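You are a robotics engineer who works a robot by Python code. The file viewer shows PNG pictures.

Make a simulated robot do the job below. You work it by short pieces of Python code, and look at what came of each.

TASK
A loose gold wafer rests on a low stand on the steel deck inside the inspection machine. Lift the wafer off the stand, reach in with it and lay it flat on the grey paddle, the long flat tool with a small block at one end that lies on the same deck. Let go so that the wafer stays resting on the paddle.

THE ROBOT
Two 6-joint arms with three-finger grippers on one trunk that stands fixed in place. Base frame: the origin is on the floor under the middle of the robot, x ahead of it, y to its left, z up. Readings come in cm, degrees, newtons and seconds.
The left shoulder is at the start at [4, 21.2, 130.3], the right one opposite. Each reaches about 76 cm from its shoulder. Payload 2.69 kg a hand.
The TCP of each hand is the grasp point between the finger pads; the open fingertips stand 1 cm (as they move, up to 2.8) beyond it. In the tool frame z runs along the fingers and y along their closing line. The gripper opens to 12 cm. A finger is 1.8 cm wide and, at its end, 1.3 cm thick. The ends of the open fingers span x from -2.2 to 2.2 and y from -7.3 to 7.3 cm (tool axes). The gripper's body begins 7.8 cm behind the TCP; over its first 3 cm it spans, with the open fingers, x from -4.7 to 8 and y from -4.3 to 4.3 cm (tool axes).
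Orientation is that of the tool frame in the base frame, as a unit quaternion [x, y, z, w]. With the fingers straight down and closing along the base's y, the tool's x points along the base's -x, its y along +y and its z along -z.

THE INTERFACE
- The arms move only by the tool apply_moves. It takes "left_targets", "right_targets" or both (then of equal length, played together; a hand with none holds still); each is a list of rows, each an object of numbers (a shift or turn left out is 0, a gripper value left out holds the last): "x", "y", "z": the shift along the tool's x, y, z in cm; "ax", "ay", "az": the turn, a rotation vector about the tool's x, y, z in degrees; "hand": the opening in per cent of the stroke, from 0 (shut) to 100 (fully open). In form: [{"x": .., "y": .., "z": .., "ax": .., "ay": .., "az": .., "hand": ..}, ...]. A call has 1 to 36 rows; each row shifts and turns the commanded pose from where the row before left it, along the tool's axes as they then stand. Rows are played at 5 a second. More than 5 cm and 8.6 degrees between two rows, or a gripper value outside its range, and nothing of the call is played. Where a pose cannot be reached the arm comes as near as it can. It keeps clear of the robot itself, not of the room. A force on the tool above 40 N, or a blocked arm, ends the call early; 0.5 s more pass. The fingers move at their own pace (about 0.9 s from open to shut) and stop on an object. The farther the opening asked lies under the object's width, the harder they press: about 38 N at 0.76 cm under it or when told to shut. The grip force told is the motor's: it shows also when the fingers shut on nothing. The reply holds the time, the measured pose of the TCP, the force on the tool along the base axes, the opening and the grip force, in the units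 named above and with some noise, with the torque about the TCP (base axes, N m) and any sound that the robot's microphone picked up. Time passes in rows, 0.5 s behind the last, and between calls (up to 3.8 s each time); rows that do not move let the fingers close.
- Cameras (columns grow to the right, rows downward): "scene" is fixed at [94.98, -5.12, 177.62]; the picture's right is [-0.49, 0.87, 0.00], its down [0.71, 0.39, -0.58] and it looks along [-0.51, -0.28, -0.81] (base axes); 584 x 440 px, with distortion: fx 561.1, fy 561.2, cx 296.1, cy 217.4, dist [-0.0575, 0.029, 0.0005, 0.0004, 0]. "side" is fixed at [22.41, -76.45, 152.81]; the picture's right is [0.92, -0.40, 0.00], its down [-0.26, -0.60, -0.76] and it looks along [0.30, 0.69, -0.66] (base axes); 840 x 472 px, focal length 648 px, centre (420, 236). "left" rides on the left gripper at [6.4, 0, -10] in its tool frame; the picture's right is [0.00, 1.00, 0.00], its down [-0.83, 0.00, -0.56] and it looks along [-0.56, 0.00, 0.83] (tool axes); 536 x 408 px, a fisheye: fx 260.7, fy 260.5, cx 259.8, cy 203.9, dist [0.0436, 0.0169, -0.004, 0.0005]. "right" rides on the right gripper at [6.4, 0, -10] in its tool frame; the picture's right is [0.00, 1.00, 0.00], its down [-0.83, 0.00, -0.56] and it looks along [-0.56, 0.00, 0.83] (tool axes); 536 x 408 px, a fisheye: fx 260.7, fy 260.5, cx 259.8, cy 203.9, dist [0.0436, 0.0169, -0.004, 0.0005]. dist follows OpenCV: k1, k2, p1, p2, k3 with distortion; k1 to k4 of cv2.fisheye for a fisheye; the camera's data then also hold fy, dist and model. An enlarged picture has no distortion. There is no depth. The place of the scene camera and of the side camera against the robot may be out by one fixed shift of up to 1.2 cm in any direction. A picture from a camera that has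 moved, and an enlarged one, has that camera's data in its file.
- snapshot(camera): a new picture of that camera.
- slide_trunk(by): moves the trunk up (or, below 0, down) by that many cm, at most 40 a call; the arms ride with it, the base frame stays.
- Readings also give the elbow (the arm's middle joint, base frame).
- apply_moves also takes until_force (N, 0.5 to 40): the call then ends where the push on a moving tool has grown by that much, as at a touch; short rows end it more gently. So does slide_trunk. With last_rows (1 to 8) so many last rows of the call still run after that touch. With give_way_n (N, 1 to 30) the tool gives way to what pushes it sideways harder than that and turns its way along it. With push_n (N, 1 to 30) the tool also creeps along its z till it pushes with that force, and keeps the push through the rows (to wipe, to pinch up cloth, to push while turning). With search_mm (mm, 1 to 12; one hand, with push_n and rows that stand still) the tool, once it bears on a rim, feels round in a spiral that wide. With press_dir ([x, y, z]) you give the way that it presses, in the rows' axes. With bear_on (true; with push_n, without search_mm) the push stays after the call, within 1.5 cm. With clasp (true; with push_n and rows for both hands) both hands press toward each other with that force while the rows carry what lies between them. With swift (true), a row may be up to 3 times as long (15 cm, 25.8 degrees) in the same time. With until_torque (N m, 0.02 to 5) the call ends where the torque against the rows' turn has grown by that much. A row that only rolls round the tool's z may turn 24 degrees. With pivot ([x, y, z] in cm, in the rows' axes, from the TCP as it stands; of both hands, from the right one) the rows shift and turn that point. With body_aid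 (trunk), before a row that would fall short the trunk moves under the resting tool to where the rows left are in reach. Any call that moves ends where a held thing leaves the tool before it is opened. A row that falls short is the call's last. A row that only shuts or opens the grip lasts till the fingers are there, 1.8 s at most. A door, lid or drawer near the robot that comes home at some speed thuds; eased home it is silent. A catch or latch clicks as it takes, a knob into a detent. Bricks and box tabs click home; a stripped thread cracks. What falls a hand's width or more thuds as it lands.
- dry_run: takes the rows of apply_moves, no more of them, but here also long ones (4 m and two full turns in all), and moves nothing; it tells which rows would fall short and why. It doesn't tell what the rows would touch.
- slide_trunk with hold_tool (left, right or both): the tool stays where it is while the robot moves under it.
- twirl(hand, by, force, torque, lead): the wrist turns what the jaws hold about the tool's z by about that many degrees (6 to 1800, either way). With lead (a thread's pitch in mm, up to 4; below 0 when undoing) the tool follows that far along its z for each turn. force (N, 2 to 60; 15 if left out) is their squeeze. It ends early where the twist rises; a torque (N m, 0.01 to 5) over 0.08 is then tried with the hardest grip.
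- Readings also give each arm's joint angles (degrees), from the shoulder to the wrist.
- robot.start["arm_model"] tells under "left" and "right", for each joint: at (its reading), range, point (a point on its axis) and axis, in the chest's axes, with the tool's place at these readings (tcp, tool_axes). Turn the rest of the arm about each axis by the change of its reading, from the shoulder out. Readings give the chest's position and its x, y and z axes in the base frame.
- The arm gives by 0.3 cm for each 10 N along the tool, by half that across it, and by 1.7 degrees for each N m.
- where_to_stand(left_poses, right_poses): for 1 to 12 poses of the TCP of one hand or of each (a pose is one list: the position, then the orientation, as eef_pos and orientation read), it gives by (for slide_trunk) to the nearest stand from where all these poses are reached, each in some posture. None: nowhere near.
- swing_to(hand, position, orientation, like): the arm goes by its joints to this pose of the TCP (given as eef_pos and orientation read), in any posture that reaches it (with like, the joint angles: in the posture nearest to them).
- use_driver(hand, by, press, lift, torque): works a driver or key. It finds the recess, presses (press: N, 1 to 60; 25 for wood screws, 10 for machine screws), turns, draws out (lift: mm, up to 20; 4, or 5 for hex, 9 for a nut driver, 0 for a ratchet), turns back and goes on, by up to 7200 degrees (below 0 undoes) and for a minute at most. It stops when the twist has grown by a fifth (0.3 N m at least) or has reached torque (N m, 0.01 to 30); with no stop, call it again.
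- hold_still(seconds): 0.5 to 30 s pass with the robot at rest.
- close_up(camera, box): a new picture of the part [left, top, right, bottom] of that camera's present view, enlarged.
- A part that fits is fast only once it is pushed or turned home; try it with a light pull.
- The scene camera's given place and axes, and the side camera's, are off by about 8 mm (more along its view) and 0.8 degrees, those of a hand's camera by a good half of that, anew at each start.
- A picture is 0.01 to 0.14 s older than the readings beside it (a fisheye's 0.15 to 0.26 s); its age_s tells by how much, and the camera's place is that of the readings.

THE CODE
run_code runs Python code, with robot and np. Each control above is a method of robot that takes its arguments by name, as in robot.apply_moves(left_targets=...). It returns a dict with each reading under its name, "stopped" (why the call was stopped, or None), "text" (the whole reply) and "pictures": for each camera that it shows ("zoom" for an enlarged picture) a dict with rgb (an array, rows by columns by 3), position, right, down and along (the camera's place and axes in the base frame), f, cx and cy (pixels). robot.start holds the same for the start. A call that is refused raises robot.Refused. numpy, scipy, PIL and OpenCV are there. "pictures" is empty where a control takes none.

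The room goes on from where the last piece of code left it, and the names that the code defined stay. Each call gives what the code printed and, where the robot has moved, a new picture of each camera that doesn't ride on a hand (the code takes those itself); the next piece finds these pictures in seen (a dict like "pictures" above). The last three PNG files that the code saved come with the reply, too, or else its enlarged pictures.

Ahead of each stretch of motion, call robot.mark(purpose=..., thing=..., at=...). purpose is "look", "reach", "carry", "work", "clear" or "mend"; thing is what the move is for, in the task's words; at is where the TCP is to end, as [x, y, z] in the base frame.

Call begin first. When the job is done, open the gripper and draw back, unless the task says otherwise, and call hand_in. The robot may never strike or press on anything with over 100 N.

Request:
begin()

```text
The code runs in /workdir/runs/start0.
clock: 0.0
left_eef_pos: [33.68, 32.07, 112.86]
left_orientation: [0.0, 1.0, -0.001, 0.0]
left_ft_force: [0.5, -0.2, -0.8]
left_moment: [0.02, -0.03, 0.02]
left_grip_width: 11.99
left_grip_force: 0.1
left_joint angles: [-24.8, 146.7, 0.0, 119.5, 132.4, -42.3, 23.6]
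left_elbow: [16.59, 37.29, 151.12]
right_eef_pos: [27.43, -34.54, 117.6]
right_orientation: [0.0, 1.0, 0.0, 0.0]
right_ft_force: [0.3, -0.7, -0.1]
right_moment: [0.01, -0.01, 0.02]
right_grip_width: 12.0
right_grip_force: 0.1
right_joint angles: [-1.1, 126.3, 0.0, 128.8, -60.8, 67.3, -146.8]
right_elbow: [7.11, -44.52, 147.48]
trunk travel left (down, up): [-42.9, 6.8]
chest position: [-0.03, -0.02, 130.3]
chest axes: [[1.0, -0.0002, -0.0001], [0.0002, 1.0, 0.0], [0.0001, 0.0, 1.0]]
at 0 s; pictures: scene, side
```

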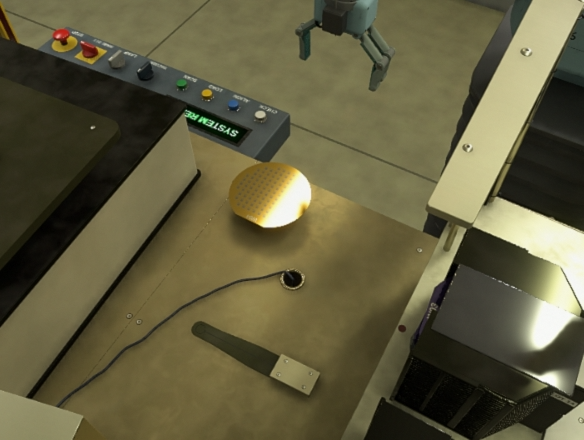

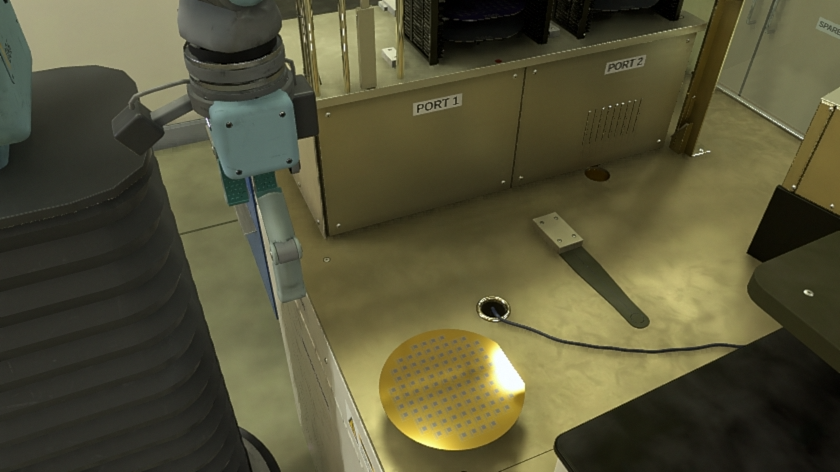

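```python
from PIL import Image
import cv2
print(robot.start.keys())
for k,p in robot.start['pictures'].items():
    print(k,{a:b for a,b in p.items() if a!='rgb'})
print(robot.start['arm_model'])
def save(p,n): Image.fromarray(p['rgb']).save(n)
z1=robot.close_up('scene',[200,140,340,250])['pictures']['zoom']; save(z1,'z1.png')
z2=robot.close_up('side',[360,310,560,472])['pictures']['zoom']; save(z2,'z2.png')
r0=robot.snapshot('right')['pictures']['right']; save(r0,'r0.png')
for p in (z1,z2,r0): print(p['rgb'].shape,{a:b for a,b in p.items() if a!='rgb'})
```

```text
dict_keys(['stopped', 'text', 'clock', 'left_eef_pos', 'left_orientation', 'left_ft_force', 'left_moment', 'left_grip_width', 'left_grip_force', 'left_joint angles', 'left_elbow', 'right_eef_pos', 'right_orientation', 'right_ft_force', 'right_moment', 'right_grip_width', 'right_grip_force', 'right_joint angles', 'right_elbow', 'trunk travel left (down, up)', 'chest position', 'chest axes', 'pictures', 'arm_model'])
scene {'position': array([ 94.98,  -5.12, 177.62]), 'right': array([-0.4855,  0.8742,  0.    ]), 'down': array([ 0.7099,  0.3942, -0.5837]), 'along': array([-0.5103, -0.2834, -0.812 ]), 'f': 561.1, 'cx': 296.1, 'cy': 217.4, 'fy': 561.2, 'dist': array([-0.0575,  0.029 ,  0.0005,  0.0004,  0.    ]), 'model': 'radial', 'age_s': 0.082}
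right {'position': array([ 20.85, -34.46, 127.49]), 'right': array([-0.0049,  1.    ,  0.0014]), 'down': array([0.831 , 0.0033, 0.5562]), 'along': array([ 0.5562,  0.0039, -0.831 ]), 'f': 260.7, 'cx': 259.8, 'cy': 203.9, 'fy': 260.5, 'dist': array([ 0.0436,  0.0169, -0.004 ,  0.0005]), 'model': 'fisheye', 'age_s': 0.173}
left {'position': array([ 27.22,  32.26, 122.87]), 'right': array([ 0.0049,  1.    , -0.0039]), 'down': array([ 0.8298, -0.002 ,  0.558 ]), 'along': array([ 0.558 , -0.006 , -0.8298]), 'f': 260.7, 'cx': 259.8, 'cy': 203.9, 'fy': 260.5, 'dist': array([ 0.0436,  0.0169, -0.004 ,  0.0005]), 'model': 'fisheye', 'age_s': 0.242}
side {'position': array([ 22.41, -76.45, 152.81]), 'right': array([ 0.9166, -0.3998,  0.    ]), 'down': array([-0.2621, -0.6009, -0.7551]), 'along': array([ 0.3019,  0.6921, -0.6556]), 'f': 648.4, 'cx': 420.0, 'cy': 236.0, 'age_s': 0.094}
{'left': {'at': [-24.81, 146.68, 0.0, 119.51, 132.39, -42.26, 23.59], 'range': [[-66.0, 170.0], [-23.0, 147.0], [0.0, 0.0], [2.0, 144.0], [-164.0, 164.0], [-115.0, 115.0], [-172.0, 172.0]], 'point': [[3.98, 14.74, 0.01], [3.98, 21.21, 0.01], [7.06, 26.04, 6.68], [16.77, 37.31, 21.08], [23.58, 36.57, 16.69], [33.61, 32.17, 4.7], [33.61, 32.16, -0.8]], 'axis': [[0.0, -1.0, 0.0], [0.9078, 0.0, -0.4194], [0.0, 0.0, 0.0], [-0.2304, 0.8356, -0.4987], [-0.6174, 0.2706, 0.7386], [-0.4002, -0.9164, 0.0012], [-0.0016, 0.002, 1.0]], 'slides': [False, False, False, False, False, False, False], 'tcp': [33.64, 32.13, -17.34], 'tool_axes': [[-1.0, 0.0, -0.0016], [0.0, 1.0, -0.002], [0.0016, -0.002, -1.0]]}, 'right': {'at': [-1.05, 126.35, 0.0, 128.81, -60.77, 67.27, -146.82], 'range': [[-66.0, 170.0], [-23.0, 147.0], [0.0, 0.0], [2.0, 144.0], [-164.0, 164.0], [-115.0, 115.0], [-172.0, 172.0]], 'point': [[3.98, -14.74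, 0.01], [3.98, -21.2, 0.01], [4.08, -28.29, 5.22], [7.07, -44.81, 17.33], [14.73, -42.69, 15.63], [27.28, -34.49, 9.37], [27.28, -34.49, 3.87]], 'axis': [[0.0, -1.0, 0.0], [-0.9998, 0.0, 0.0182], [0.0, 0.0, 0.0], [0.0147, 0.5927, 0.8053], [0.7723, 0.5048, -0.3856], [-0.547, 0.8371, 0.0003], [0.0005, 0.0007, -1.0]], 'slides': [False, False, False, False, False, False, False], 'tcp': [27.29, -34.48, -12.67], 'tool_axes': [[-1.0, 0.0002, -0.0005], [0.0002, 1.0, 0.0007], [0.0005, 0.0007, -1.0]]}}
Traceback (most recent call last):
  File "code1", line 9, in <module>
    z1=robot.close_up('scene',[200,140,340,250])['pictures']['zoom']; save(z1,'z1.png')
       ~~~~~~~~~~~~~~^^^^^^^^^^^^^^^^^^^^^^^^^^^
TypeError: Robot.__getattr__.<locals>.call() takes 0 positional arguments but 2 were given
at 0 s; pictures: none, as the robot has not moved
```

```python
def cu(cam,box,n=None):
    p=robot.close_up(camera=cam,box=box)['pictures']['zoom']
    if n: save(p,n)
    return p
def snap(cam,n=None):
    p=robot.snapshot(camera=cam)['pictures'][cam]
    if n: save(p,n)
    return p
def info(p): print(p['rgb'].shape,{a:b for a,b in p.items() if a!='rgb'})
z1=cu('scene',[200,140,340,250],'z1.png')
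z2=cu('side',[360,310,560,472],'z2.png')
r0=snap('right','r0.png')
for p in (z1,z2,r0): info(p)
```

```text
(443, 584, 3) {'position': array([ 94.98,  -5.12, 177.62]), 'right': array([-0.4855,  0.8742,  0.    ]), 'down': array([ 0.7099,  0.3942, -0.5837]), 'along': array([-0.5103, -0.2834, -0.812 ]), 'f': 2252.9, 'cx': 397.1, 'cy': 311.8, 'age_s': 0.082}
(472, 840, 3) {'position': array([ 22.41, -76.45, 152.81]), 'right': array([ 0.9166, -0.3998,  0.    ]), 'down': array([-0.2621, -0.6009, -0.7551]), 'along': array([ 0.3019,  0.6921, -0.6556]), 'f': 1889.2, 'cx': 303.5, 'cy': -215.6, 'age_s': 0.094}
(408, 536, 3) {'position': array([ 20.85, -34.46, 127.49]), 'right': array([-0.0049,  1.    ,  0.0014]), 'down': array([0.831 , 0.0033, 0.5562]), 'along': array([ 0.5562,  0.0039, -0.831 ]), 'f': 260.7, 'cx': 259.8, 'cy': 203.9, 'fy': 260.5, 'dist': array([ 0.0436,  0.0169, -0.004 ,  0.0005]), 'model': 'fisheye', 'age_s': 0.173}
at 0 s; pictures: z1.png, z2.png, r0.png
```

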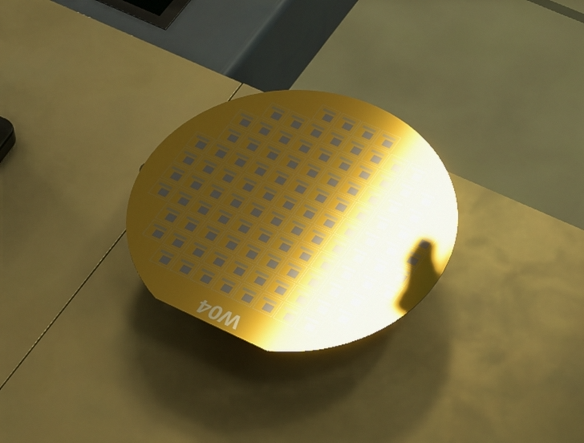

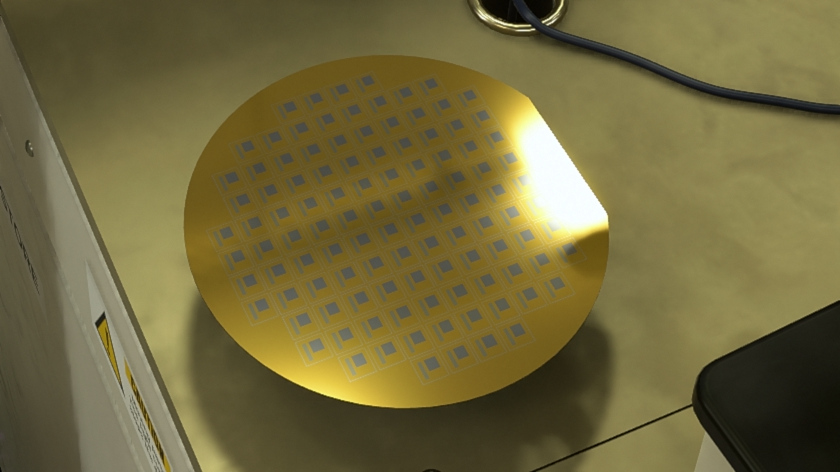

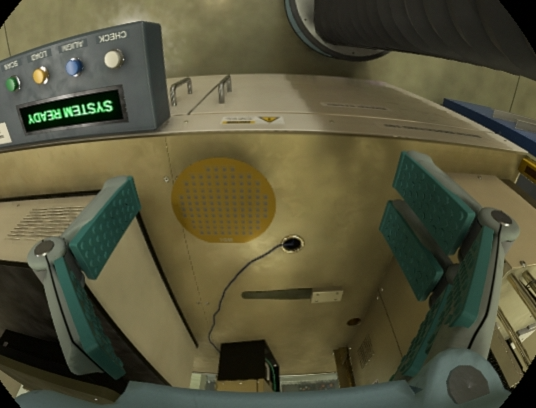

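```python
def ray(p,u,v):
    f=p['f'];fy=p.get('fy',f)
    K=np.array([[f,0,p['cx']],[0,fy,p['cy']],[0,0,1.]])
    pt=np.array([[[u,v]]],float)
    m=p.get('model')
    if m=='fisheye': x,y=cv2.fisheye.undistortPoints(pt,K,np.array(p['dist'],float))[0,0]
    elif m=='radial': x,y=cv2.undistortPoints(pt,K,np.array(p['dist'],float))[0,0]
    else: x,y=(u-p['cx'])/f,(v-p['cy'])/fy
    d=x*np.array(p['right'])+y*np.array(p['down'])+np.array(p['along'])
    return np.array(p['position'],float),d/np.linalg.norm(d)
def tri(*rs):
    A=np.zeros((3,3));b=np.zeros(3)
    for o,d in rs:
        M=np.eye(3)-np.outer(d,d);A+=M;b+=M@o
    X=np.linalg.solve(A,b)
    return X.round(2),[round(float(np.linalg.norm(np.cross(X-o,d))),2) for o,d in rs]
def onz(p,u,v,z):
    o,d=ray(p,u,v);return o+d*(z-o[2])/d[2]
def proj(p,X):
    X=np.atleast_2d(np.array(X,float))-np.array(p['position'])
    c=np.stack([X@p['right'],X@p['down'],X@p['along']],1)
    f=p['f'];fy=p.get('fy',f)
    K=np.array([[f,0,p['cx']],[0,fy,p['cy']],[0,0,1.]])
    m=p.get('model')
    if m=='fisheye': return cv2.fisheye.projectPoints(c[None],np.zeros(3),np.zeros(3),K,np.array(p['dist'],float))[0][0]
    d=np.array(p['dist'],float) if m=='radial' else np.zeros(5)
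    return cv2.projectPoints(c,np.zeros(3),np.zeros(3),K,d)[0][:,0]
S0=robot.start['pictures']['scene'];D0=robot.start['pictures']['side']
print(tri(ray(z1,268,350),ray(z2,530,95)))
print(tri(ray(z1,157,298),ray(z2,608,215)))
print('grommet',tri(ray(S0,293,279),ray(D0,493,308),ray(r0,292,243)))
print('tip',tri(ray(S0,192,326),ray(D0,645,327),ray(r0,242,295)))
z3=cu('scene',[180,295,340,415],'z3.png')
z4=cu('side',[500,200,700,340],'z4.png')
z5=cu('right',[150,140,370,320],'z5.png')
```

```text
(array([ 48.82, -37.27,  96.87]), [0.07, 0.07])
(array([ 48.75, -43.12,  96.73]), [0.12, 0.12])
grommet (array([ 53.15, -28.73,  92.23]), [0.25, 0.17, 0.39])
tip (array([ 69.  , -38.78,  92.16]), [0.44, 0.27, 0.63])
at 0 s; pictures: z3.png, z4.png, z5.png
```

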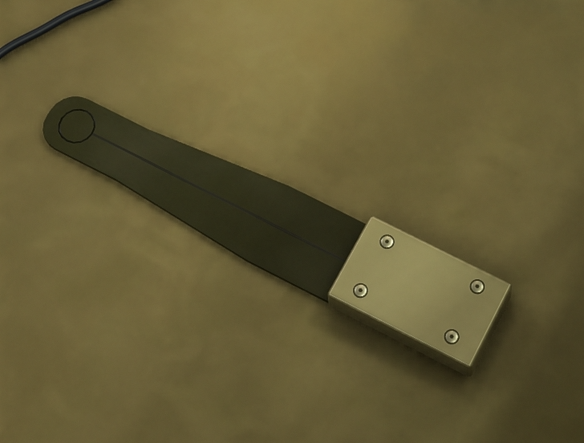

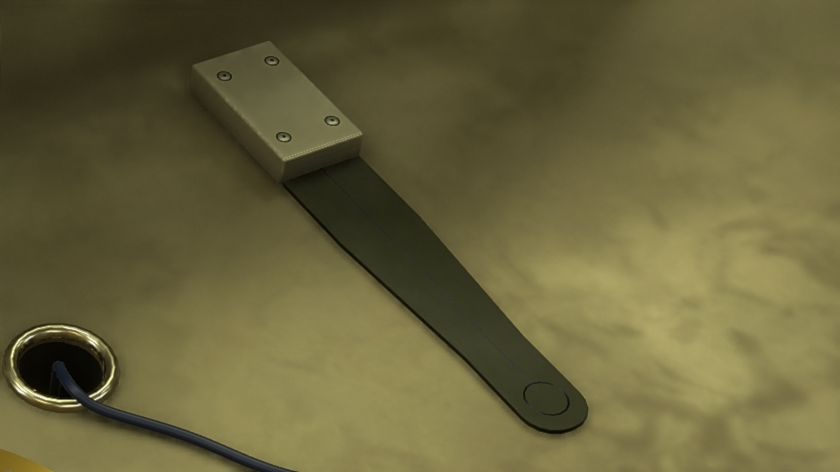

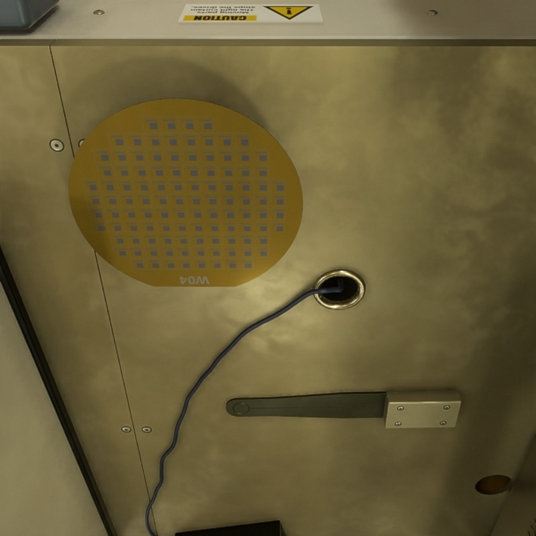

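```python
obs={
's1':[(z3,387,241),(z4,283,136),(z5,401,408)],
's2':[(z3,360,290),(z4,332,121),(z5,398,424)],
's3':[(z3,477,286),(z4,224,76),(z5,446,406)],
's4':[(z3,451,336),(z4,271,61),(z5,443,422)],
'ring':[(z3,76.5,126),(z4,546,398),(z5,241,407)],
'fl+':[(z1,268,350),(z2,530,95),(z5,233,287)],
'fl-':[(z1,157,298),(z2,608,215),(z5,154,286)],
}
for k,v in obs.items():
    print(k,tri(*[ray(*o) for o in v]),tri(*[ray(*o) for o in v[:2]]))
print('blk top corners',tri(ray(z3,372,217),ray(z4,283,162)),tri(ray(z3,329,292),ray(z4,362,134)),tri(ray(z3,511,284),ray(z4,192,66)),tri(ray(z3,471,366),ray(z4,269,41)))
print('blade root',tri(ray(z3,327,302),ray(z4,360,156)))
def circ(P):
    P=np.array(P)[:,:2];A=np.c_[2*P,np.ones(len(P))];s=np.linalg.lstsq(A,(P**2).sum(1),rcond=None)[0]
    r=np.sqrt(s[2]+s[0]**2+s[1]**2);return s[:2].round(2),round(r,2),np.round(np.linalg.norm(P-s[:2],axis=1)-r,2)
print(circ([onz(z1,u,v,96.8) for u,v in [(127,225),(300,90),(458,215),(290,351),(157,298),(268,350)]]))
print(circ([onz(z2,u,v,96.8) for u,v in [(184,222),(388,55),(530,95),(608,215),(405,408)]]))
print(circ([onz(z5,u,v,96.8) for u,v in [(68,188),(182,99),(303,203),(233,287),(154,286)]]))
for u,v in [(43,130),(75,96),(288,185),(245,259),(365,224),(327,302)]: print(onz(z3,u,v,92.2).round(2))
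save(S0,'s0.png')
a=cu('scene',[0,60,292,440],'a.png');b=cu('side',[520,80,840,472],'b.png');c=snap('left','c.png')
```

```text
s1 (array([ 67.08, -22.08,  93.64]), [0.34, 0.33, 0.61]) (array([ 67.04, -22.44,  93.53]), [0.02, 0.02])
s2 (array([ 69.51, -22.03,  93.63]), [0.32, 0.36, 0.61]) (array([ 69.46, -22.38,  93.47]), [0.02, 0.02])
s3 (array([ 66.9 , -17.78,  93.57]), [0.34, 0.29, 0.58]) (array([ 66.89, -18.12,  93.48]), [0.03, 0.03])
s4 (array([ 69.31, -17.69,  93.59]), [0.36, 0.32, 0.62]) (array([ 69.29, -18.05,  93.46]), [0.04, 0.04])
ring (array([ 68.87, -37.31,  92.33]), [0.32, 0.28, 0.53]) (array([ 68.78, -37.64,  92.34]), [0.0, 0.0])
fl+ (array([ 48.87, -37.07,  96.84]), [0.18, 0.2, 0.3]) (array([ 48.82, -37.27,  96.87]), [0.07, 0.07])
fl- (array([ 48.86, -42.88,  96.71]), [0.22, 0.27, 0.37]) (array([ 48.75, -43.12,  96.73]), [0.12, 0.12])
blk top corners (array([ 66.33, -23.59,  93.3 ]), [0.02, 0.02]) (array([ 70.16, -23.51,  93.41]), [0.01, 0.01]) (array([ 66.07, -16.9 ,  93.38]), [0.03, 0.03]) (array([ 70.  , -16.75,  93.38]), [0.01, 0.01])
blade root (array([ 70.24, -23.61,  92.25]), [0.01, 0.01])
(array([ 41.74, -40.13]), np.float64(7.54), array([-0.  ,  0.01, -0.01,  0.01, -0.01,  0.  ]))
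(array([ 41.84, -40.26]), np.float64(7.6), array([ 0.01, -0.05,  0.06, -0.03, -0.  ]))
(array([ 41.86, -39.6 ]), np.float64(7.61), array([ 0.04, -0.03,  0.02,  0.01, -0.04]))
[ 69.63 -38.91  92.2 ]
[ 67.55 -38.6   92.2 ]
[ 66.5  -27.85  92.2 ]
[ 70.32 -27.72  92.2 ]
[ 66.41 -23.95  92.2 ]
[ 70.23 -23.63  92.2 ]
at 0 s; pictures: a.png, b.png, c.png
```

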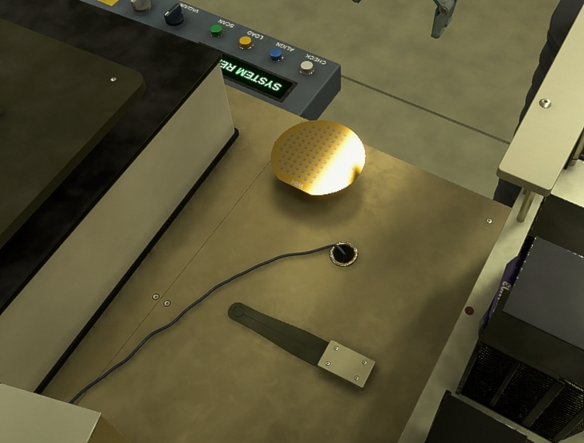

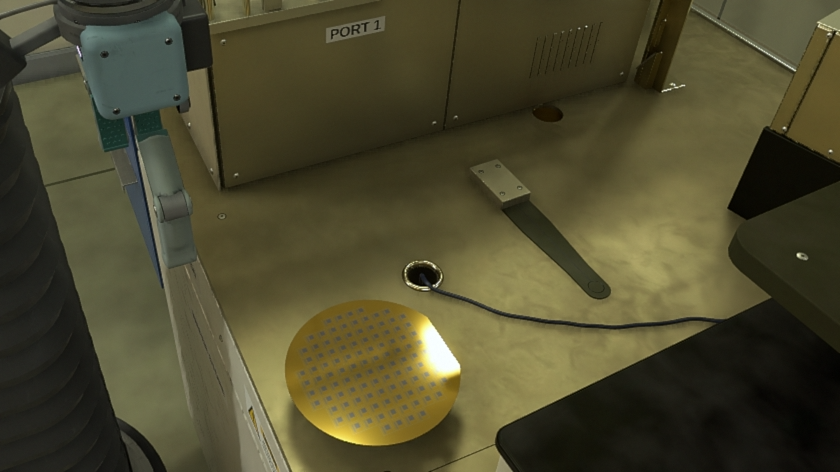

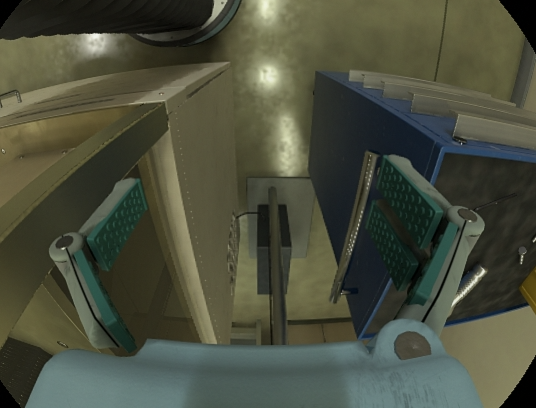

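```python
print('deck screw',tri(ray(a,489,221),ray(b,222,216)))
print('deck screws2',tri(ray(a,155,297),ray(z5,126,429)),tri(ray(a,167,303),ray(z5,147,429)))
print('grommet',tri(ray(a,343,254),ray(z4,61,367)))
print('housing top corner',tri(ray(a,220,60),ray(b,497,433)))
print('housing foot',onz(a,238,132,92),onz(a,40,392,92))
print('front edge',onz(a,505,208,92),onz(a,230,92,92),onz(z5,0,45,92),onz(z5,535,45,92))
print('port wall',onz(b,222,189,92),onz(b,443,130,92))
print('cable',[onz(a,u,v,92.3).round(1).tolist() for u,v in [(325,246),(280,259),(245,275),(205,294),(175,317),(130,344),(100,378),(75,400)]])
print('cam in side',proj(D0,[20.85,-34.46,127.49]),proj(D0,[27.43,-34.54,117.6]))
for n,s,r in [('check',(260,115),(114,59)),('align',(234,103),(74,67)),('scan',(182,84),(12,84)),('panel corner',(289,113),(160,23))]:
    print(n,tri(ray(S0,*s),ray(r0,*r)))
def ortho(p,z,x0=20,x1=90,y0=-65,y1=0,s=10):
    xs=np.arange(x1,x0,-1/s);ys=np.arange(y1,y0,-1/s)
    X,Y=np.meshgrid(xs,ys,indexing='ij')
    uv=proj(p,np.c_[X.ravel(),Y.ravel(),np.full(X.size,z)]).reshape(*X.shape,2).astype(np.float32)
    return cv2.remap(p['rgb'],uv[...,0],uv[...,1],cv2.INTER_LINEAR)
Image.fromarray(ortho(S0,92.2)).save('o.png')
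g1=cu('side',[90,0,400,310],'g1.png');g2=cu('scene',[280,0,410,100],'g2.png')
```

```text
deck screw (array([ 36.75, -11.9 ,  92.13]), [0.12, 0.12])
deck screws2 (array([ 72.8 , -49.03,  92.35]), [0.39, 0.39]) (array([ 72.71, -46.87,  92.41]), [0.41, 0.41])
grommet (array([ 53.22, -29.1 ,  92.24]), [0.04, 0.04])
housing top corner (array([ 42.01, -56.44, 110.24]), [0.03, 0.03])
housing foot [ 40.85476924 -57.08220554  92.        ] [ 91.03102146 -54.21746382  92.        ]
front edge [ 33.23589351 -10.64984608  92.        ] [ 33.66368073 -63.84476819  92.        ] [ 32.73457505 -51.37206682  92.        ] [ 32.58342273 -17.28375144  92.        ]
port wall [38.11789733 -7.12858484 92.        ] [67.93184386 -7.40343888 92.        ]
cable [[53.4, -32.2, 92.3], [58.7, -37.0, 92.3], [63.5, -40.1, 92.3], [68.8, -43.4, 92.3], [73.8, -45.0, 92.3], [80.1, -48.0, 92.3], [85.7, -48.4, 92.3], [89.6, -49.2, 92.3]]
cam in side [[158.61036215 154.16056339]] [[272.98347793 237.05971815]]
check (array([ 20.75, -55.06,  91.49]), [0.32, 0.32])
align (array([ 20.73, -61.82,  91.94]), [0.29, 0.29])
scan (array([ 20.81, -76.13,  91.6 ]), [0.14, 0.14])
panel corner (array([ 17.02, -48.79,  91.36]), [1.35, 1.35])
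at 0 s; pictures: o.png, g1.png, g2.png
```

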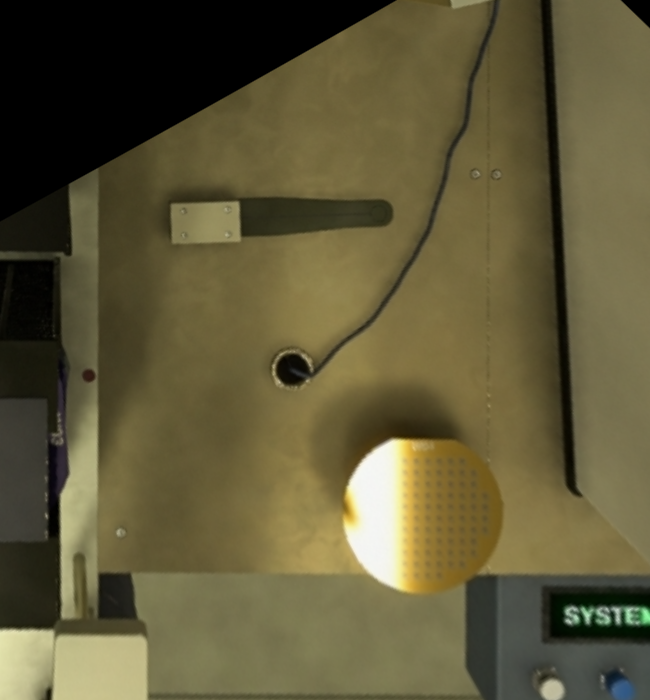

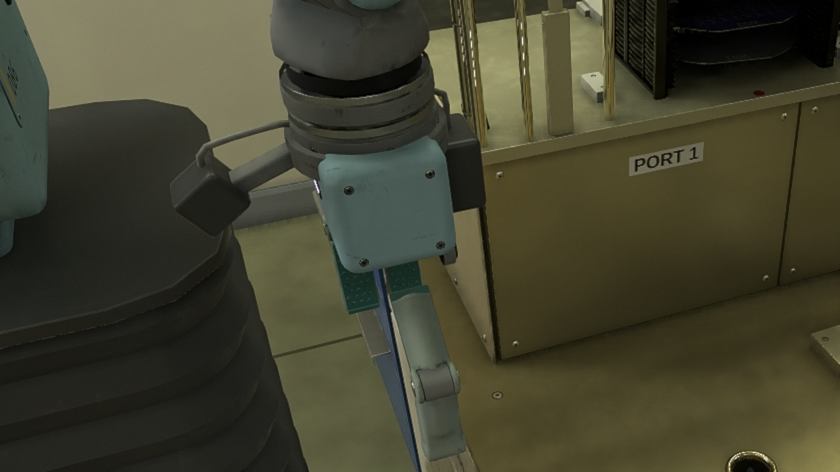

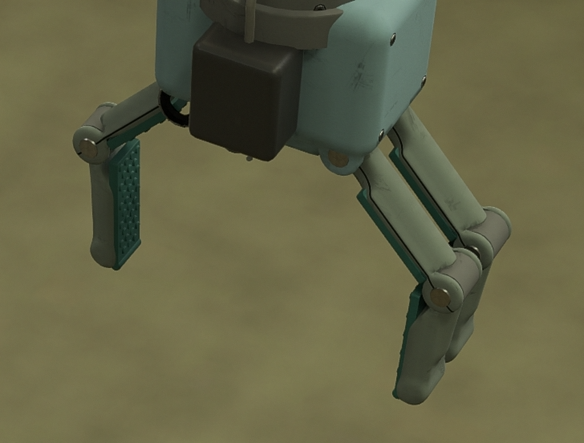

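```python
from scipy.spatial.transform import Rotation as Rot, Slerp
from scipy.optimize import least_squares
def onx(p,u,v,x):
    o,d=ray(p,u,v);return o+d*(x-o[0])/d[0]
T0=np.array([27.43,-34.54,117.6])
for n,u,v,dx in [('joint+',441,297,2.2),('padtop+',415,288,2.2),('padend+',393,398,2.2),('tipback+',418,404,2.2),('base+',339,160,2.8),('joint-',86,149,.9),('padend-',121,269,.9),('padtop-',119,163,.9),('tipback-',95,262,.9)]:
    print(n,(onx(g2,u,v,T0[0]+dx)-T0).round(2))
AM=robot.start['arm_model']['right']
def fk(q,chest=np.array([0,0,130.3])):
    R=np.eye(3);t=np.zeros(3);pts=[]
    for i in range(7):
        ax=np.array(AM['axis'][i]);p=np.array(AM['point'][i])
        pts.append(R@p+t+chest)
        if np.linalg.norm(ax)<.1: continue
        Ri=Rot.from_rotvec(ax/np.linalg.norm(ax)*np.radians(q[i]-AM['at'][i])).as_matrix()
        t=t+R@(p-Ri@p);R=R@Ri
    return R@np.array(AM['tcp'])+t+chest,R@np.array(AM['tool_axes']).T,np.array(pts)
idx=[0,1,3,4,5,6]
def ik(P,R,q0,chest=np.array([0,0,130.3])):
    rg=np.array(AM['range'])[idx]
    def full(x):
        q=np.zeros(7);q[idx]=x;return q
    def f(x):
        p,r,_=fk(full(x),chest);return np.r_[p-P,30*Rot.from_matrix(r@R.T).as_rotvec()]
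    s=least_squares(f,np.clip(np.array(q0,float)[idx],rg[:,0]+.01,rg[:,1]-.01),bounds=(rg[:,0],rg[:,1]))
    return full(s.x),np.linalg.norm(s.fun)
def Rg(yaw,pitch,two_down=True):
    B=np.array([[0,-1,0],[0,0,-1],[1,0,0]],float).T if two_down else np.array([[0,1,0],[0,0,1],[1,0,0]],float).T
    return Rot.from_euler('ZY',[yaw,pitch],degrees=True).as_matrix()@B
rng=np.random.default_rng(0)
def allik(P,R,chest=np.array([0,0,130.3])):
    out=[];rg=np.array(AM['range'])
    for k in range(14):
        q,e=ik(np.array(P,float),R,rg[:,0]+rng.random(7)*(rg[:,1]-rg[:,0]),chest)
        if e<.05 and not any(np.abs(q-o).max()<2 for o in out): out.append(q)
    return out
for td in (True,False):
  for P,pi in [([28,-40,96.8],0),([34,-40,96.8],0),([61,-32.5,96],15),([60,-32.5,95],40)]:
    print(td,P,pi)
    for q in allik(P,Rg(0,pi,td)): print('   ',q.round(0),fk(q)[2][[3,5]].round(0).tolist())
```

```text
joint+ [2.2  7.53 4.76]
padtop+ [2.2  6.55 4.76]
padend+ [ 2.2   6.29 -0.32]
tipback+ [ 2.2   7.28 -0.18]
base+ [2.8  3.48 9.3 ]
joint- [ 0.9  -7.24  4.74]
padend- [ 0.9  -5.7  -0.08]
padtop- [ 0.9  -5.86  4.63]
tipback- [ 0.9  -6.83 -0.18]
True [28, -40, 96.8] 0
    [ -50.   43.    0.  101. -130.  -42.   79.] [[-11.0, -41.0, 114.0], [6.0, -40.0, 97.0]]
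    [ -49.   43.    0.  101.   50.   42. -101.] [[-11.0, -41.0, 114.0], [6.0, -40.0, 97.0]]
True [34, -40, 96.8] 0
    [ -38.   41.    0.   98.   49.   32. -100.] [[-7.0, -40.0, 111.0], [12.0, -40.0, 97.0]]
    [ -38.   41.    0.   98. -131.  -32.   80.] [[-7.0, -40.0, 111.0], [12.0, -40.0, 97.0]]
True [61, -32.5, 96] 15
    [  20.   16.    0.   69. -143.   15.   67.] [[16.0, -29.0, 105.0], [40.0, -33.0, 102.0]]
    [  20.   16.    0.   69.   37.  -15. -113.] [[16.0, -29.0, 105.0], [40.0, -33.0, 102.0]]
True [60, -32.5, 95] 40
    [  27.   17.    0.   74. -160.   52.   84.] [[19.0, -30.0, 107.0], [43.0, -33.0, 109.0]]
    [ 27.  17.   0.  74.  20. -52. -96.] [[19.0, -30.0, 107.0], [43.0, -33.0, 109.0]]
False [28, -40, 96.8] 0
    [-49.  43.   0. 101.  50.  42.  79.] [[-11.0, -41.0, 114.0], [6.0, -40.0, 97.0]]
    [ -50.   43.    0.  101. -130.  -42. -101.] [[-11.0, -41.0, 114.0], [6.0, -40.0, 97.0]]
False [34, -40, 96.8] 0
    [-38.  41.   0.  98.  49.  32.  80.] [[-7.0, -40.0, 111.0], [12.0, -40.0, 97.0]]
    [ -38.   41.    0.   98. -131.  -32. -100.] [[-7.0, -40.0, 111.0], [12.0, -40.0, 97.0]]
False [61, -32.5, 96] 15
    [ 20.  16.   0.  69.  37. -15.  67.] [[16.0, -29.0, 105.0], [40.0, -32.0, 102.0]]
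    [  20.   16.    0.   69. -143.   15. -113.] [[16.0, -29.0, 105.0], [40.0, -32.0, 102.0]]
False [60, -32.5, 95] 40
    [  27.   17.    0.   74. -160.   52.  -96.] [[19.0, -30.0, 107.0], [43.0, -32.0, 109.0]]
    [ 27.  17.   0.  74.  20. -52.  84.] [[19.0, -30.0, 107.0], [43.0, -32.0, 109.0]]
at 0 s; pictures: none, as the robot has not moved
```

```python
p1=cu('scene',[190,90,320,190],'p1.png')
p2=cu('right',[70,5,220,150],'p2.png')
p3=cu('scene',[225,195,305,255])
im=np.clip((p3['rgb']/255.)**0.5*255,0,255).astype(np.uint8);Image.fromarray(im).save('p3.png')
print('cable top',tri(ray(z4,58,365),ray(z5,338,287)), tri(ray(z4,58,365),ray(a,337,245)))
```

```text
cable top (array([ 53.6 , -28.28,  91.53]), [0.1, 0.1]) (array([ 52.71, -30.14,  93.48]), [0.3, 0.3])
at 0 s; pictures: p1.png, p2.png, p3.png
```

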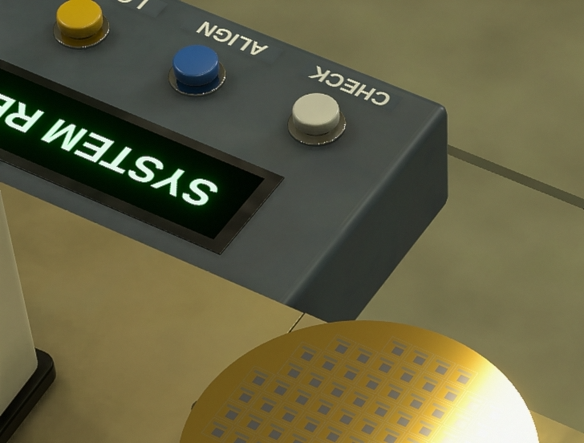

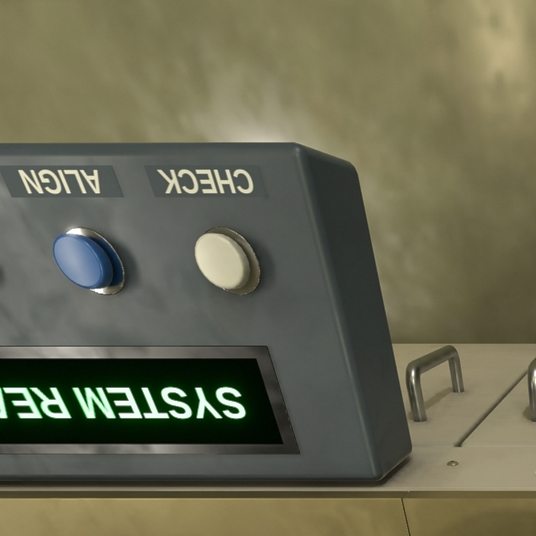

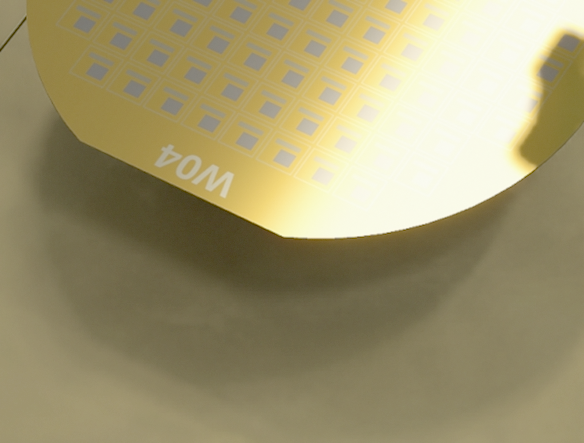

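```python
print('panel front corner',tri(ray(p1,444,107),ray(p2,299,149)))
print('disp corners',tri(ray(p1,284,177),ray(p2,268,347)),tri(ray(p1,221,254),ray(p2,300,453)))
print('check',tri(ray(p1,316,109),ray(p2,218,260)))
def pose(r): return np.array(r['right_eef_pos'],float),Rot.from_quat(r['right_orientation']).as_matrix()
def rows_from(P0,R0,poses,hands=None):
    rows=[];P,R=np.array(P0,float),R0
    for i,(Pn,Rn) in enumerate(poses):
        d=R.T@(np.array(Pn)-P);w=Rot.from_matrix(R.T@Rn).as_rotvec(degrees=True)
        row=dict(zip(['x','y','z','ax','ay','az'],[float(v) for v in np.r_[d,w]]))
        if hands is not None and hands[i] is not None: row['hand']=float(hands[i])
        rows.append(row);P,R=np.array(Pn,float),Rn
    return rows
def ease(n):
    t=np.arange(1,n+1)/n;return 0.5*t+0.5*(3*t*t-2*t**3)
def line(P0,R0,P1,R1,n):
    sl=Slerp([0,1],Rot.from_matrix([R0,R1]))
    return [(np.array(P0)+(np.array(P1)-np.array(P0))*s,sl(min(s,1)).as_matrix()) for s in ease(n)]
def track(poses,q,chest=np.array([0,0,130.3])):
    for P,R in poses:
        q,e=ik(P,R,q,chest);print(P.round(1),q.round(0),round(e,2),fk(q,chest)[2][[3,5]].round(0).tolist())
    return q
Pc,Rc=pose(robot.start)
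path=line(Pc,Rc,[28.5,-40,97.0],Rg(0,0),20)
q=track(path,robot.start['right_joint angles'])
rows=rows_from(Pc,Rc,path,100-(100-28)*ease(20))
print(robot.dry_run(right_targets=rows)['text'])
```

```text
panel front corner (array([ 16.24, -50.4 ,  90.37]), [0.16, 0.16])
disp corners (array([ 24.68, -54.56,  90.8 ]), [0.21, 0.21]) (array([ 30.44, -54.54,  90.77]), [0.2, 0.2])
check (array([ 20.68, -55.18,  91.74]), [0.13, 0.13])
[ 27.5 -34.7 117. ] [  -1.  125.    0.  131.  -65.   66. -145.] 0.0 [[7.0, -45.0, 147.0], [27.0, -34.0, 139.0]]
[ 27.5 -34.9 116.3] [  -0.  124.    0.  135.  -72.   66. -142.] 0.0 [[7.0, -46.0, 147.0], [26.0, -33.0, 138.0]]
[ 27.5 -35.1 115.4] [   0.  121.    0.  139.  -80.   67. -139.] 0.0 [[7.0, -46.0, 145.0], [25.0, -33.0, 137.0]]
[ 27.6 -35.4 114.5] [   0.  117.    0.  143.  -89.   70. -135.] 0.0 [[7.0, -47.0, 144.0], [23.0, -32.0, 136.0]]
[ 27.6 -35.6 113.4] [  -1.  114.    0.  144.  -96.   71. -136.] 1.34 [[7.0, -48.0, 142.0], [23.0, -32.0, 135.0]]
[ 27.7 -35.9 112.3] [  -3.  109.    0.  144. -104.   74. -138.] 2.97 [[7.0, -49.0, 140.0], [23.0, -32.0, 133.0]]
[ 27.8 -36.3 111.1] [   5.   85.    0.  144. -115.   96. -151.] 4.55 [[7.0, -50.0, 128.0], [23.0, -33.0, 131.0]]
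[ 27.8 -36.6 109.9] [  -6.   90.    0.  144. -126.   86. -150.] 5.98 [[7.0, -51.0, 130.0], [23.0, -33.0, 128.0]]
[ 27.9 -36.9 108.6] [ -18.   90.    0.  144. -143.   79. -149.] 7.05 [[7.0, -51.0, 129.0], [22.0, -33.0, 124.0]]
[ 28.  -37.3 107.3] [ -30.   84.    0.  144. -164.   76. -149.] 7.27 [[5.0, -50.0, 126.0], [20.0, -33.0, 120.0]]
[ 28.  -37.6 106. ] [ -25.   77.    0.  144. -164.   78. -162.] 7.96 [[4.0, -50.0, 123.0], [20.0, -33.0, 120.0]]
[ 28.1 -37.9 104.7] [ -23.   74.    0.  144. -164.   78. -169.] 9.63 [[3.0, -49.0, 122.0], [20.0, -32.0, 120.0]]
[ 28.2 -38.3 103.5] [ -23.   76.    0.  144. -164.   75. -172.] 11.81 [[4.0, -50.0, 123.0], [20.0, -32.0, 120.0]]
[ 28.2 -38.6 102.3] [ -24.   80.    0.  144. -164.   73. -172.] 14.27 [[4.0, -50.0, 124.0], [21.0, -33.0, 121.0]]
[ 28.3 -38.9 101.2] [ -25.   83.    0.  144. -164.   70. -172.] 16.8 [[5.0, -50.0, 126.0], [21.0, -33.0, 121.0]]
[ 28.3 -39.2 100.1] [ -25.   86.    0.  144. -164.   68. -172.] 19.26 [[6.0, -50.0, 127.0], [21.0, -33.0, 121.0]]
[ 28.4 -39.4  99.2] [ -26.   89.    0.  144. -164.   66. -172.] 21.57 [[6.0, -51.0, 129.0], [21.0, -33.0, 122.0]]
[ 28.4 -39.7  98.3] [ -26.   92.    0.  144. -164.   65. -172.] 23.66 [[7.0, -51.0, 130.0], [21.0, -33.0, 122.0]]
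[ 28.5 -39.8  97.6] [ -26.   94.    0.  144. -164.   63. -172.] 25.47 [[7.0, -50.0, 131.0], [21.0, -33.0, 123.0]]
[ 28.5 -40.   97. ] [ -27.   96.    0.  144. -164.   62. -172.] 26.94 [[8.0, -50.0, 132.0], [22.0, -33.0, 123.0]]
right hand would fall short: row 5, 6, 7, 8, 9, 10, 11, 12, 13, 14, 15, 16, 17, 18, 19, 20 (row 5: joint 3 at its end (1 is at the shoulder); short by 1.0 cm and 5.0 degrees; another posture of the arm reaches the last pose; with body_aid the robot looks for a place from which the rows are in reach)
at 0 s; pictures: scene, side
```

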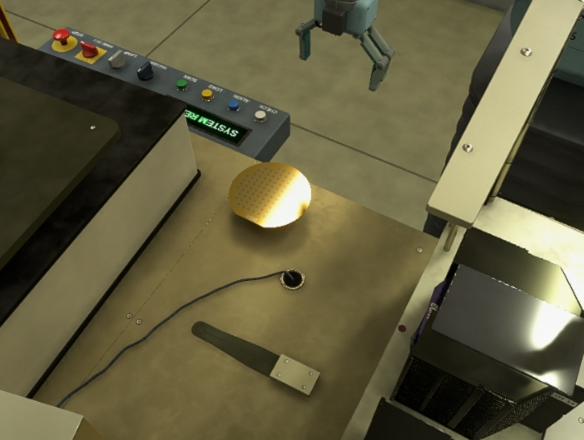

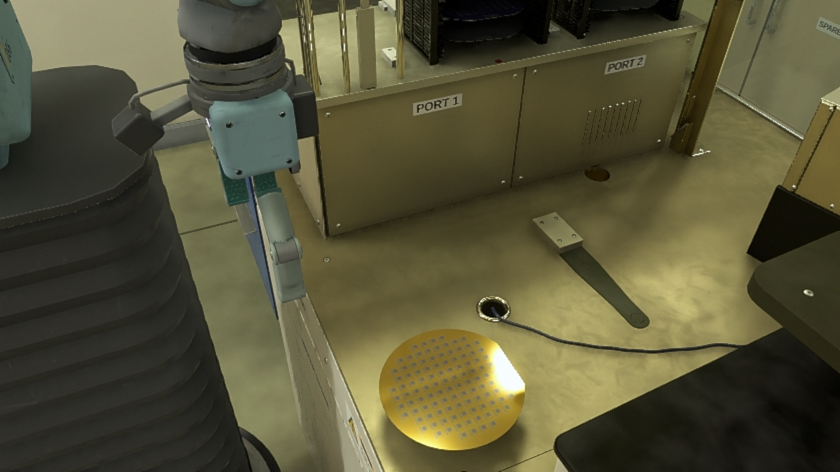

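```python
q0=np.array(robot.start['right_joint angles'],float)
q1,e=ik(np.array([28.5,-40,97.0]),Rg(0,0),[-49,43,0,101,50,42,-101]);print(q1,e)
for s in np.linspace(0,1,16):
    q=q0+(q1-q0)*s;P,R,pts=fk(q)
    print(P.round(1),'z',R[:,2].round(2),'y',R[:,1].round(2),'cam',(P+R@[9,0,-11]).round(0),pts[[3,5]].round(0).tolist())
```

```text
[ -48.94777614   43.22819568    0.          101.03048086   51.3075111
   41.42143762 -101.41996937] 1.5928127126845455e-14
[ 27.3 -34.5 117.6] z [-0.  0. -1.] y [0. 1. 0.] cam [ 18. -34. 129.] [[7.0, -45.0, 148.0], [27.0, -35.0, 140.0]]
[ 26.6 -31.3 115.8] z [-0.07  0.21 -0.97] y [0.14 0.97 0.2 ] cam [ 18. -32. 127.] [[8.0, -46.0, 145.0], [28.0, -36.0, 137.0]]
[ 26.1 -28.1 114.9] z [-0.12  0.42 -0.9 ] y [0.31 0.88 0.37] cam [ 19. -31. 127.] [[8.0, -48.0, 142.0], [29.0, -37.0, 135.0]]
[ 26.  -25.4 114.6] z [-0.14  0.6  -0.79] y [0.48 0.74 0.48] cam [ 20. -29. 127.] [[9.0, -49.0, 139.0], [29.0, -39.0, 132.0]]
[ 26.3 -23.2 114.9] z [-0.12  0.76 -0.64] y [0.64 0.55 0.53] cam [ 21. -28. 127.] [[8.0, -50.0, 137.0], [29.0, -40.0, 129.0]]
[ 27.  -21.6 115.4] z [-0.08  0.88 -0.47] y [0.79 0.35 0.51] cam [ 22. -28. 127.] [[8.0, -50.0, 134.0], [29.0, -41.0, 126.0]]
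[ 28.1 -20.8 116. ] z [ 0.    0.95 -0.3 ] y [0.89 0.13 0.43] cam [ 24. -29. 127.] [[7.0, -50.0, 131.0], [28.0, -42.0, 123.0]]
[ 29.5 -20.9 116.3] z [ 0.11  0.98 -0.14] y [ 0.96 -0.07  0.29] cam [ 26. -30. 126.] [[6.0, -50.0, 128.0], [27.0, -43.0, 119.0]]
[ 31.1 -21.8 116.3] z [0.25 0.97 0.01] y [ 0.96 -0.25  0.1 ] cam [ 27. -32. 125.] [[5.0, -50.0, 125.0], [26.0, -43.0, 116.0]]
[ 32.6 -23.4 115.6] z [0.4  0.91 0.13] y [ 0.92 -0.38 -0.12] cam [ 29. -35. 123.] [[3.0, -50.0, 123.0], [24.0, -43.0, 113.0]]
[ 33.8 -25.7 114.3] z [0.55 0.81 0.21] y [ 0.82 -0.46 -0.35] cam [ 29. -38. 120.] [[1.0, -49.0, 121.0], [22.0, -44.0, 110.0]]
[ 34.5 -28.4 112.1] z [0.69 0.68 0.25] y [ 0.67 -0.48 -0.56] cam [ 29. -41. 116.] [[-1.0, -48.0, 119.0], [19.0, -43.0, 107.0]]
[ 34.4 -31.5 109.2] z [0.82 0.52 0.25] y [ 0.5  -0.44 -0.75] cam [ 28. -44. 112.] [[-3.0, -47.0, 117.0], [16.0, -43.0, 104.0]]
[ 33.5 -34.6 105.6] z [0.92 0.35 0.2 ] y [ 0.32 -0.34 -0.89] cam [ 26. -46. 107.] [[-6.0, -45.0, 116.0], [13.0, -42.0, 101.0]]
[ 31.6 -37.5 101.4] z [0.98 0.17 0.11] y [ 0.15 -0.19 -0.97] cam [ 22. -48. 102.] [[-8.0, -43.0, 115.0], [10.0, -41.0, 99.0]]
[ 28.5 -40.   97. ] z [ 1. -0. -0.] y [ 0.  0. -1.] cam [ 17. -49.  97.] [[-10.0, -41.0, 114.0], [6.0, -40.0, 97.0]]
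at 0 s; pictures: none, as the robot has not moved
```

```python
def optpath(qa,qb,n,wp=1.5,wr=0.3,wq=0.2,chest=np.array([0,0,130.3])):
    Q0=np.linspace(qa,qb,n+1)[1:-1][:,idx]
    rg=np.array(AM['range'])[idx]
    def build(x):
        Q=np.zeros((n+1,7));Q[0]=qa;Q[-1]=qb;Q[1:-1,idx]=x.reshape(-1,6);return Q
    def f(x):
        Q=build(x);F=[fk(q,chest) for q in Q]
        P=np.array([k[0] for k in F]);R=Rot.from_matrix([k[1] for k in F])
        return np.r_[wp*np.diff(P,axis=0).ravel(),wr*(R[:-1].inv()*R[1:]).as_rotvec(degrees=True).ravel(),wq*np.diff(Q,axis=0).ravel()]
    s=least_squares(f,Q0.ravel(),bounds=(np.tile(rg[:,0]+6,n-1),np.tile(rg[:,1]-6,n-1)),max_nfev=15)
    return build(s.x)
Q=optpath(q0,q1,10)
for q in Q:
    P,R,pts=fk(q);print(q.round(0),P.round(1),'z',R[:,2].round(2),'y',R[:,1].round(2),'cam',(P+R@[9,0,-11]).round(0),pts[[3,5]].round(0).tolist())
from scipy.interpolate import CubicSpline
cs=CubicSpline(np.linspace(0,1,11),Q)
n=26
path=[fk(cs(s))[:2] for s in ease(n)]
rows=rows_from(Pc,Rc,path,100-(100-28)*np.minimum(1,ease(n)*1.6))
print(max(np.linalg.norm([r['ax'],r['ay'],r['az']]) for r in rows))
print(robot.dry_run(right_targets=rows)['text'])
```

```text
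[  -1.  126.    0.  129.  -61.   67. -147.] [ 27.3 -34.5 117.6] z [-0.  0. -1.] y [0. 1. 0.] cam [ 18. -34. 129.] [[7.0, -45.0, 148.0], [27.0, -35.0, 140.0]]
[  -8.  119.    0.  117.  -51.   72. -143.] [ 27.6 -34.4 115.4] z [-0.13  0.24 -0.96] y [0.32 0.93 0.19] cam [ 21. -34. 128.] [[9.0, -47.0, 144.0], [30.0, -40.0, 137.0]]
[ -15.  110.    0.  105.  -42.   75. -138.] [ 28.  -34.4 113.3] z [-0.18  0.49 -0.85] y [0.62 0.73 0.29] cam [ 23. -35. 127.] [[9.0, -49.0, 139.0], [32.0, -45.0, 132.0]]
[ -22.  102.    0.   95.  -32.   78. -134.] [ 28.4 -34.4 111.2] z [-0.13  0.72 -0.68] y [0.85 0.43 0.29] cam [ 25. -38. 125.] [[9.0, -50.0, 135.0], [31.0, -50.0, 126.0]]
[ -29.   94.    0.   88.  -21.   78. -129.] [ 28.6 -34.7 109.2] z [ 0.02  0.88 -0.47] y [0.98 0.08 0.19] cam [ 27. -40. 122.] [[7.0, -50.0, 131.0], [28.0, -54.0, 120.0]]
[ -35.   85.    0.   83.   -9.   77. -123.] [ 28.8 -35.1 107.2] z [ 0.23  0.94 -0.25] y [ 0.97 -0.24 -0.  ] cam [ 27. -43. 119.] [[5.0, -50.0, 127.0], [24.0, -56.0, 113.0]]
[ -41.   76.    0.   83.    2.   73. -118.] [ 28.9 -35.8 105.3] z [ 0.48  0.87 -0.07] y [ 0.84 -0.48 -0.26] cam [ 26. -46. 115.] [[1.0, -50.0, 123.0], [18.0, -55.0, 107.0]]
[ -45.   67.    0.   86.   13.   67. -112.] [ 28.8 -36.7 103.4] z [0.71 0.71 0.05] y [ 0.62 -0.58 -0.53] cam [ 24. -48. 110.] [[-2.0, -48.0, 120.0], [13.0, -52.0, 102.0]]
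[ -48.   58.    0.   91.   25.   59. -107.] [ 28.7 -37.8 101.4] z [0.88 0.47 0.1 ] y [ 0.37 -0.51 -0.78] cam [ 22. -49. 106.] [[-6.0, -46.0, 118.0], [9.0, -48.0, 99.0]]
[ -49.   50.    0.   96.   37.   50. -103.] [ 28.6 -38.9  99.3] z [0.97 0.22 0.08] y [ 0.14 -0.31 -0.94] cam [ 20. -50. 101.] [[-8.0, -44.0, 116.0], [7.0, -44.0, 98.0]]
[ -49.   43.    0.  101.   51.   41. -101.] [ 28.5 -40.   97. ] z [ 1. -0. -0.] y [ 0.  0. -1.] cam [ 17. -49.  97.] [[-10.0, -41.0, 114.0], [6.0, -40.0, 97.0]]
12.00357051131851
right hand would fall short: row 12 (row 12: the arm can't take that pose from this posture; short by 0.9 cm and 12.0 degrees; another posture of the arm reaches the last pose; with body_aid the robot looks for a place from which the rows are in reach)
at 0 s; pictures: scene, side
```

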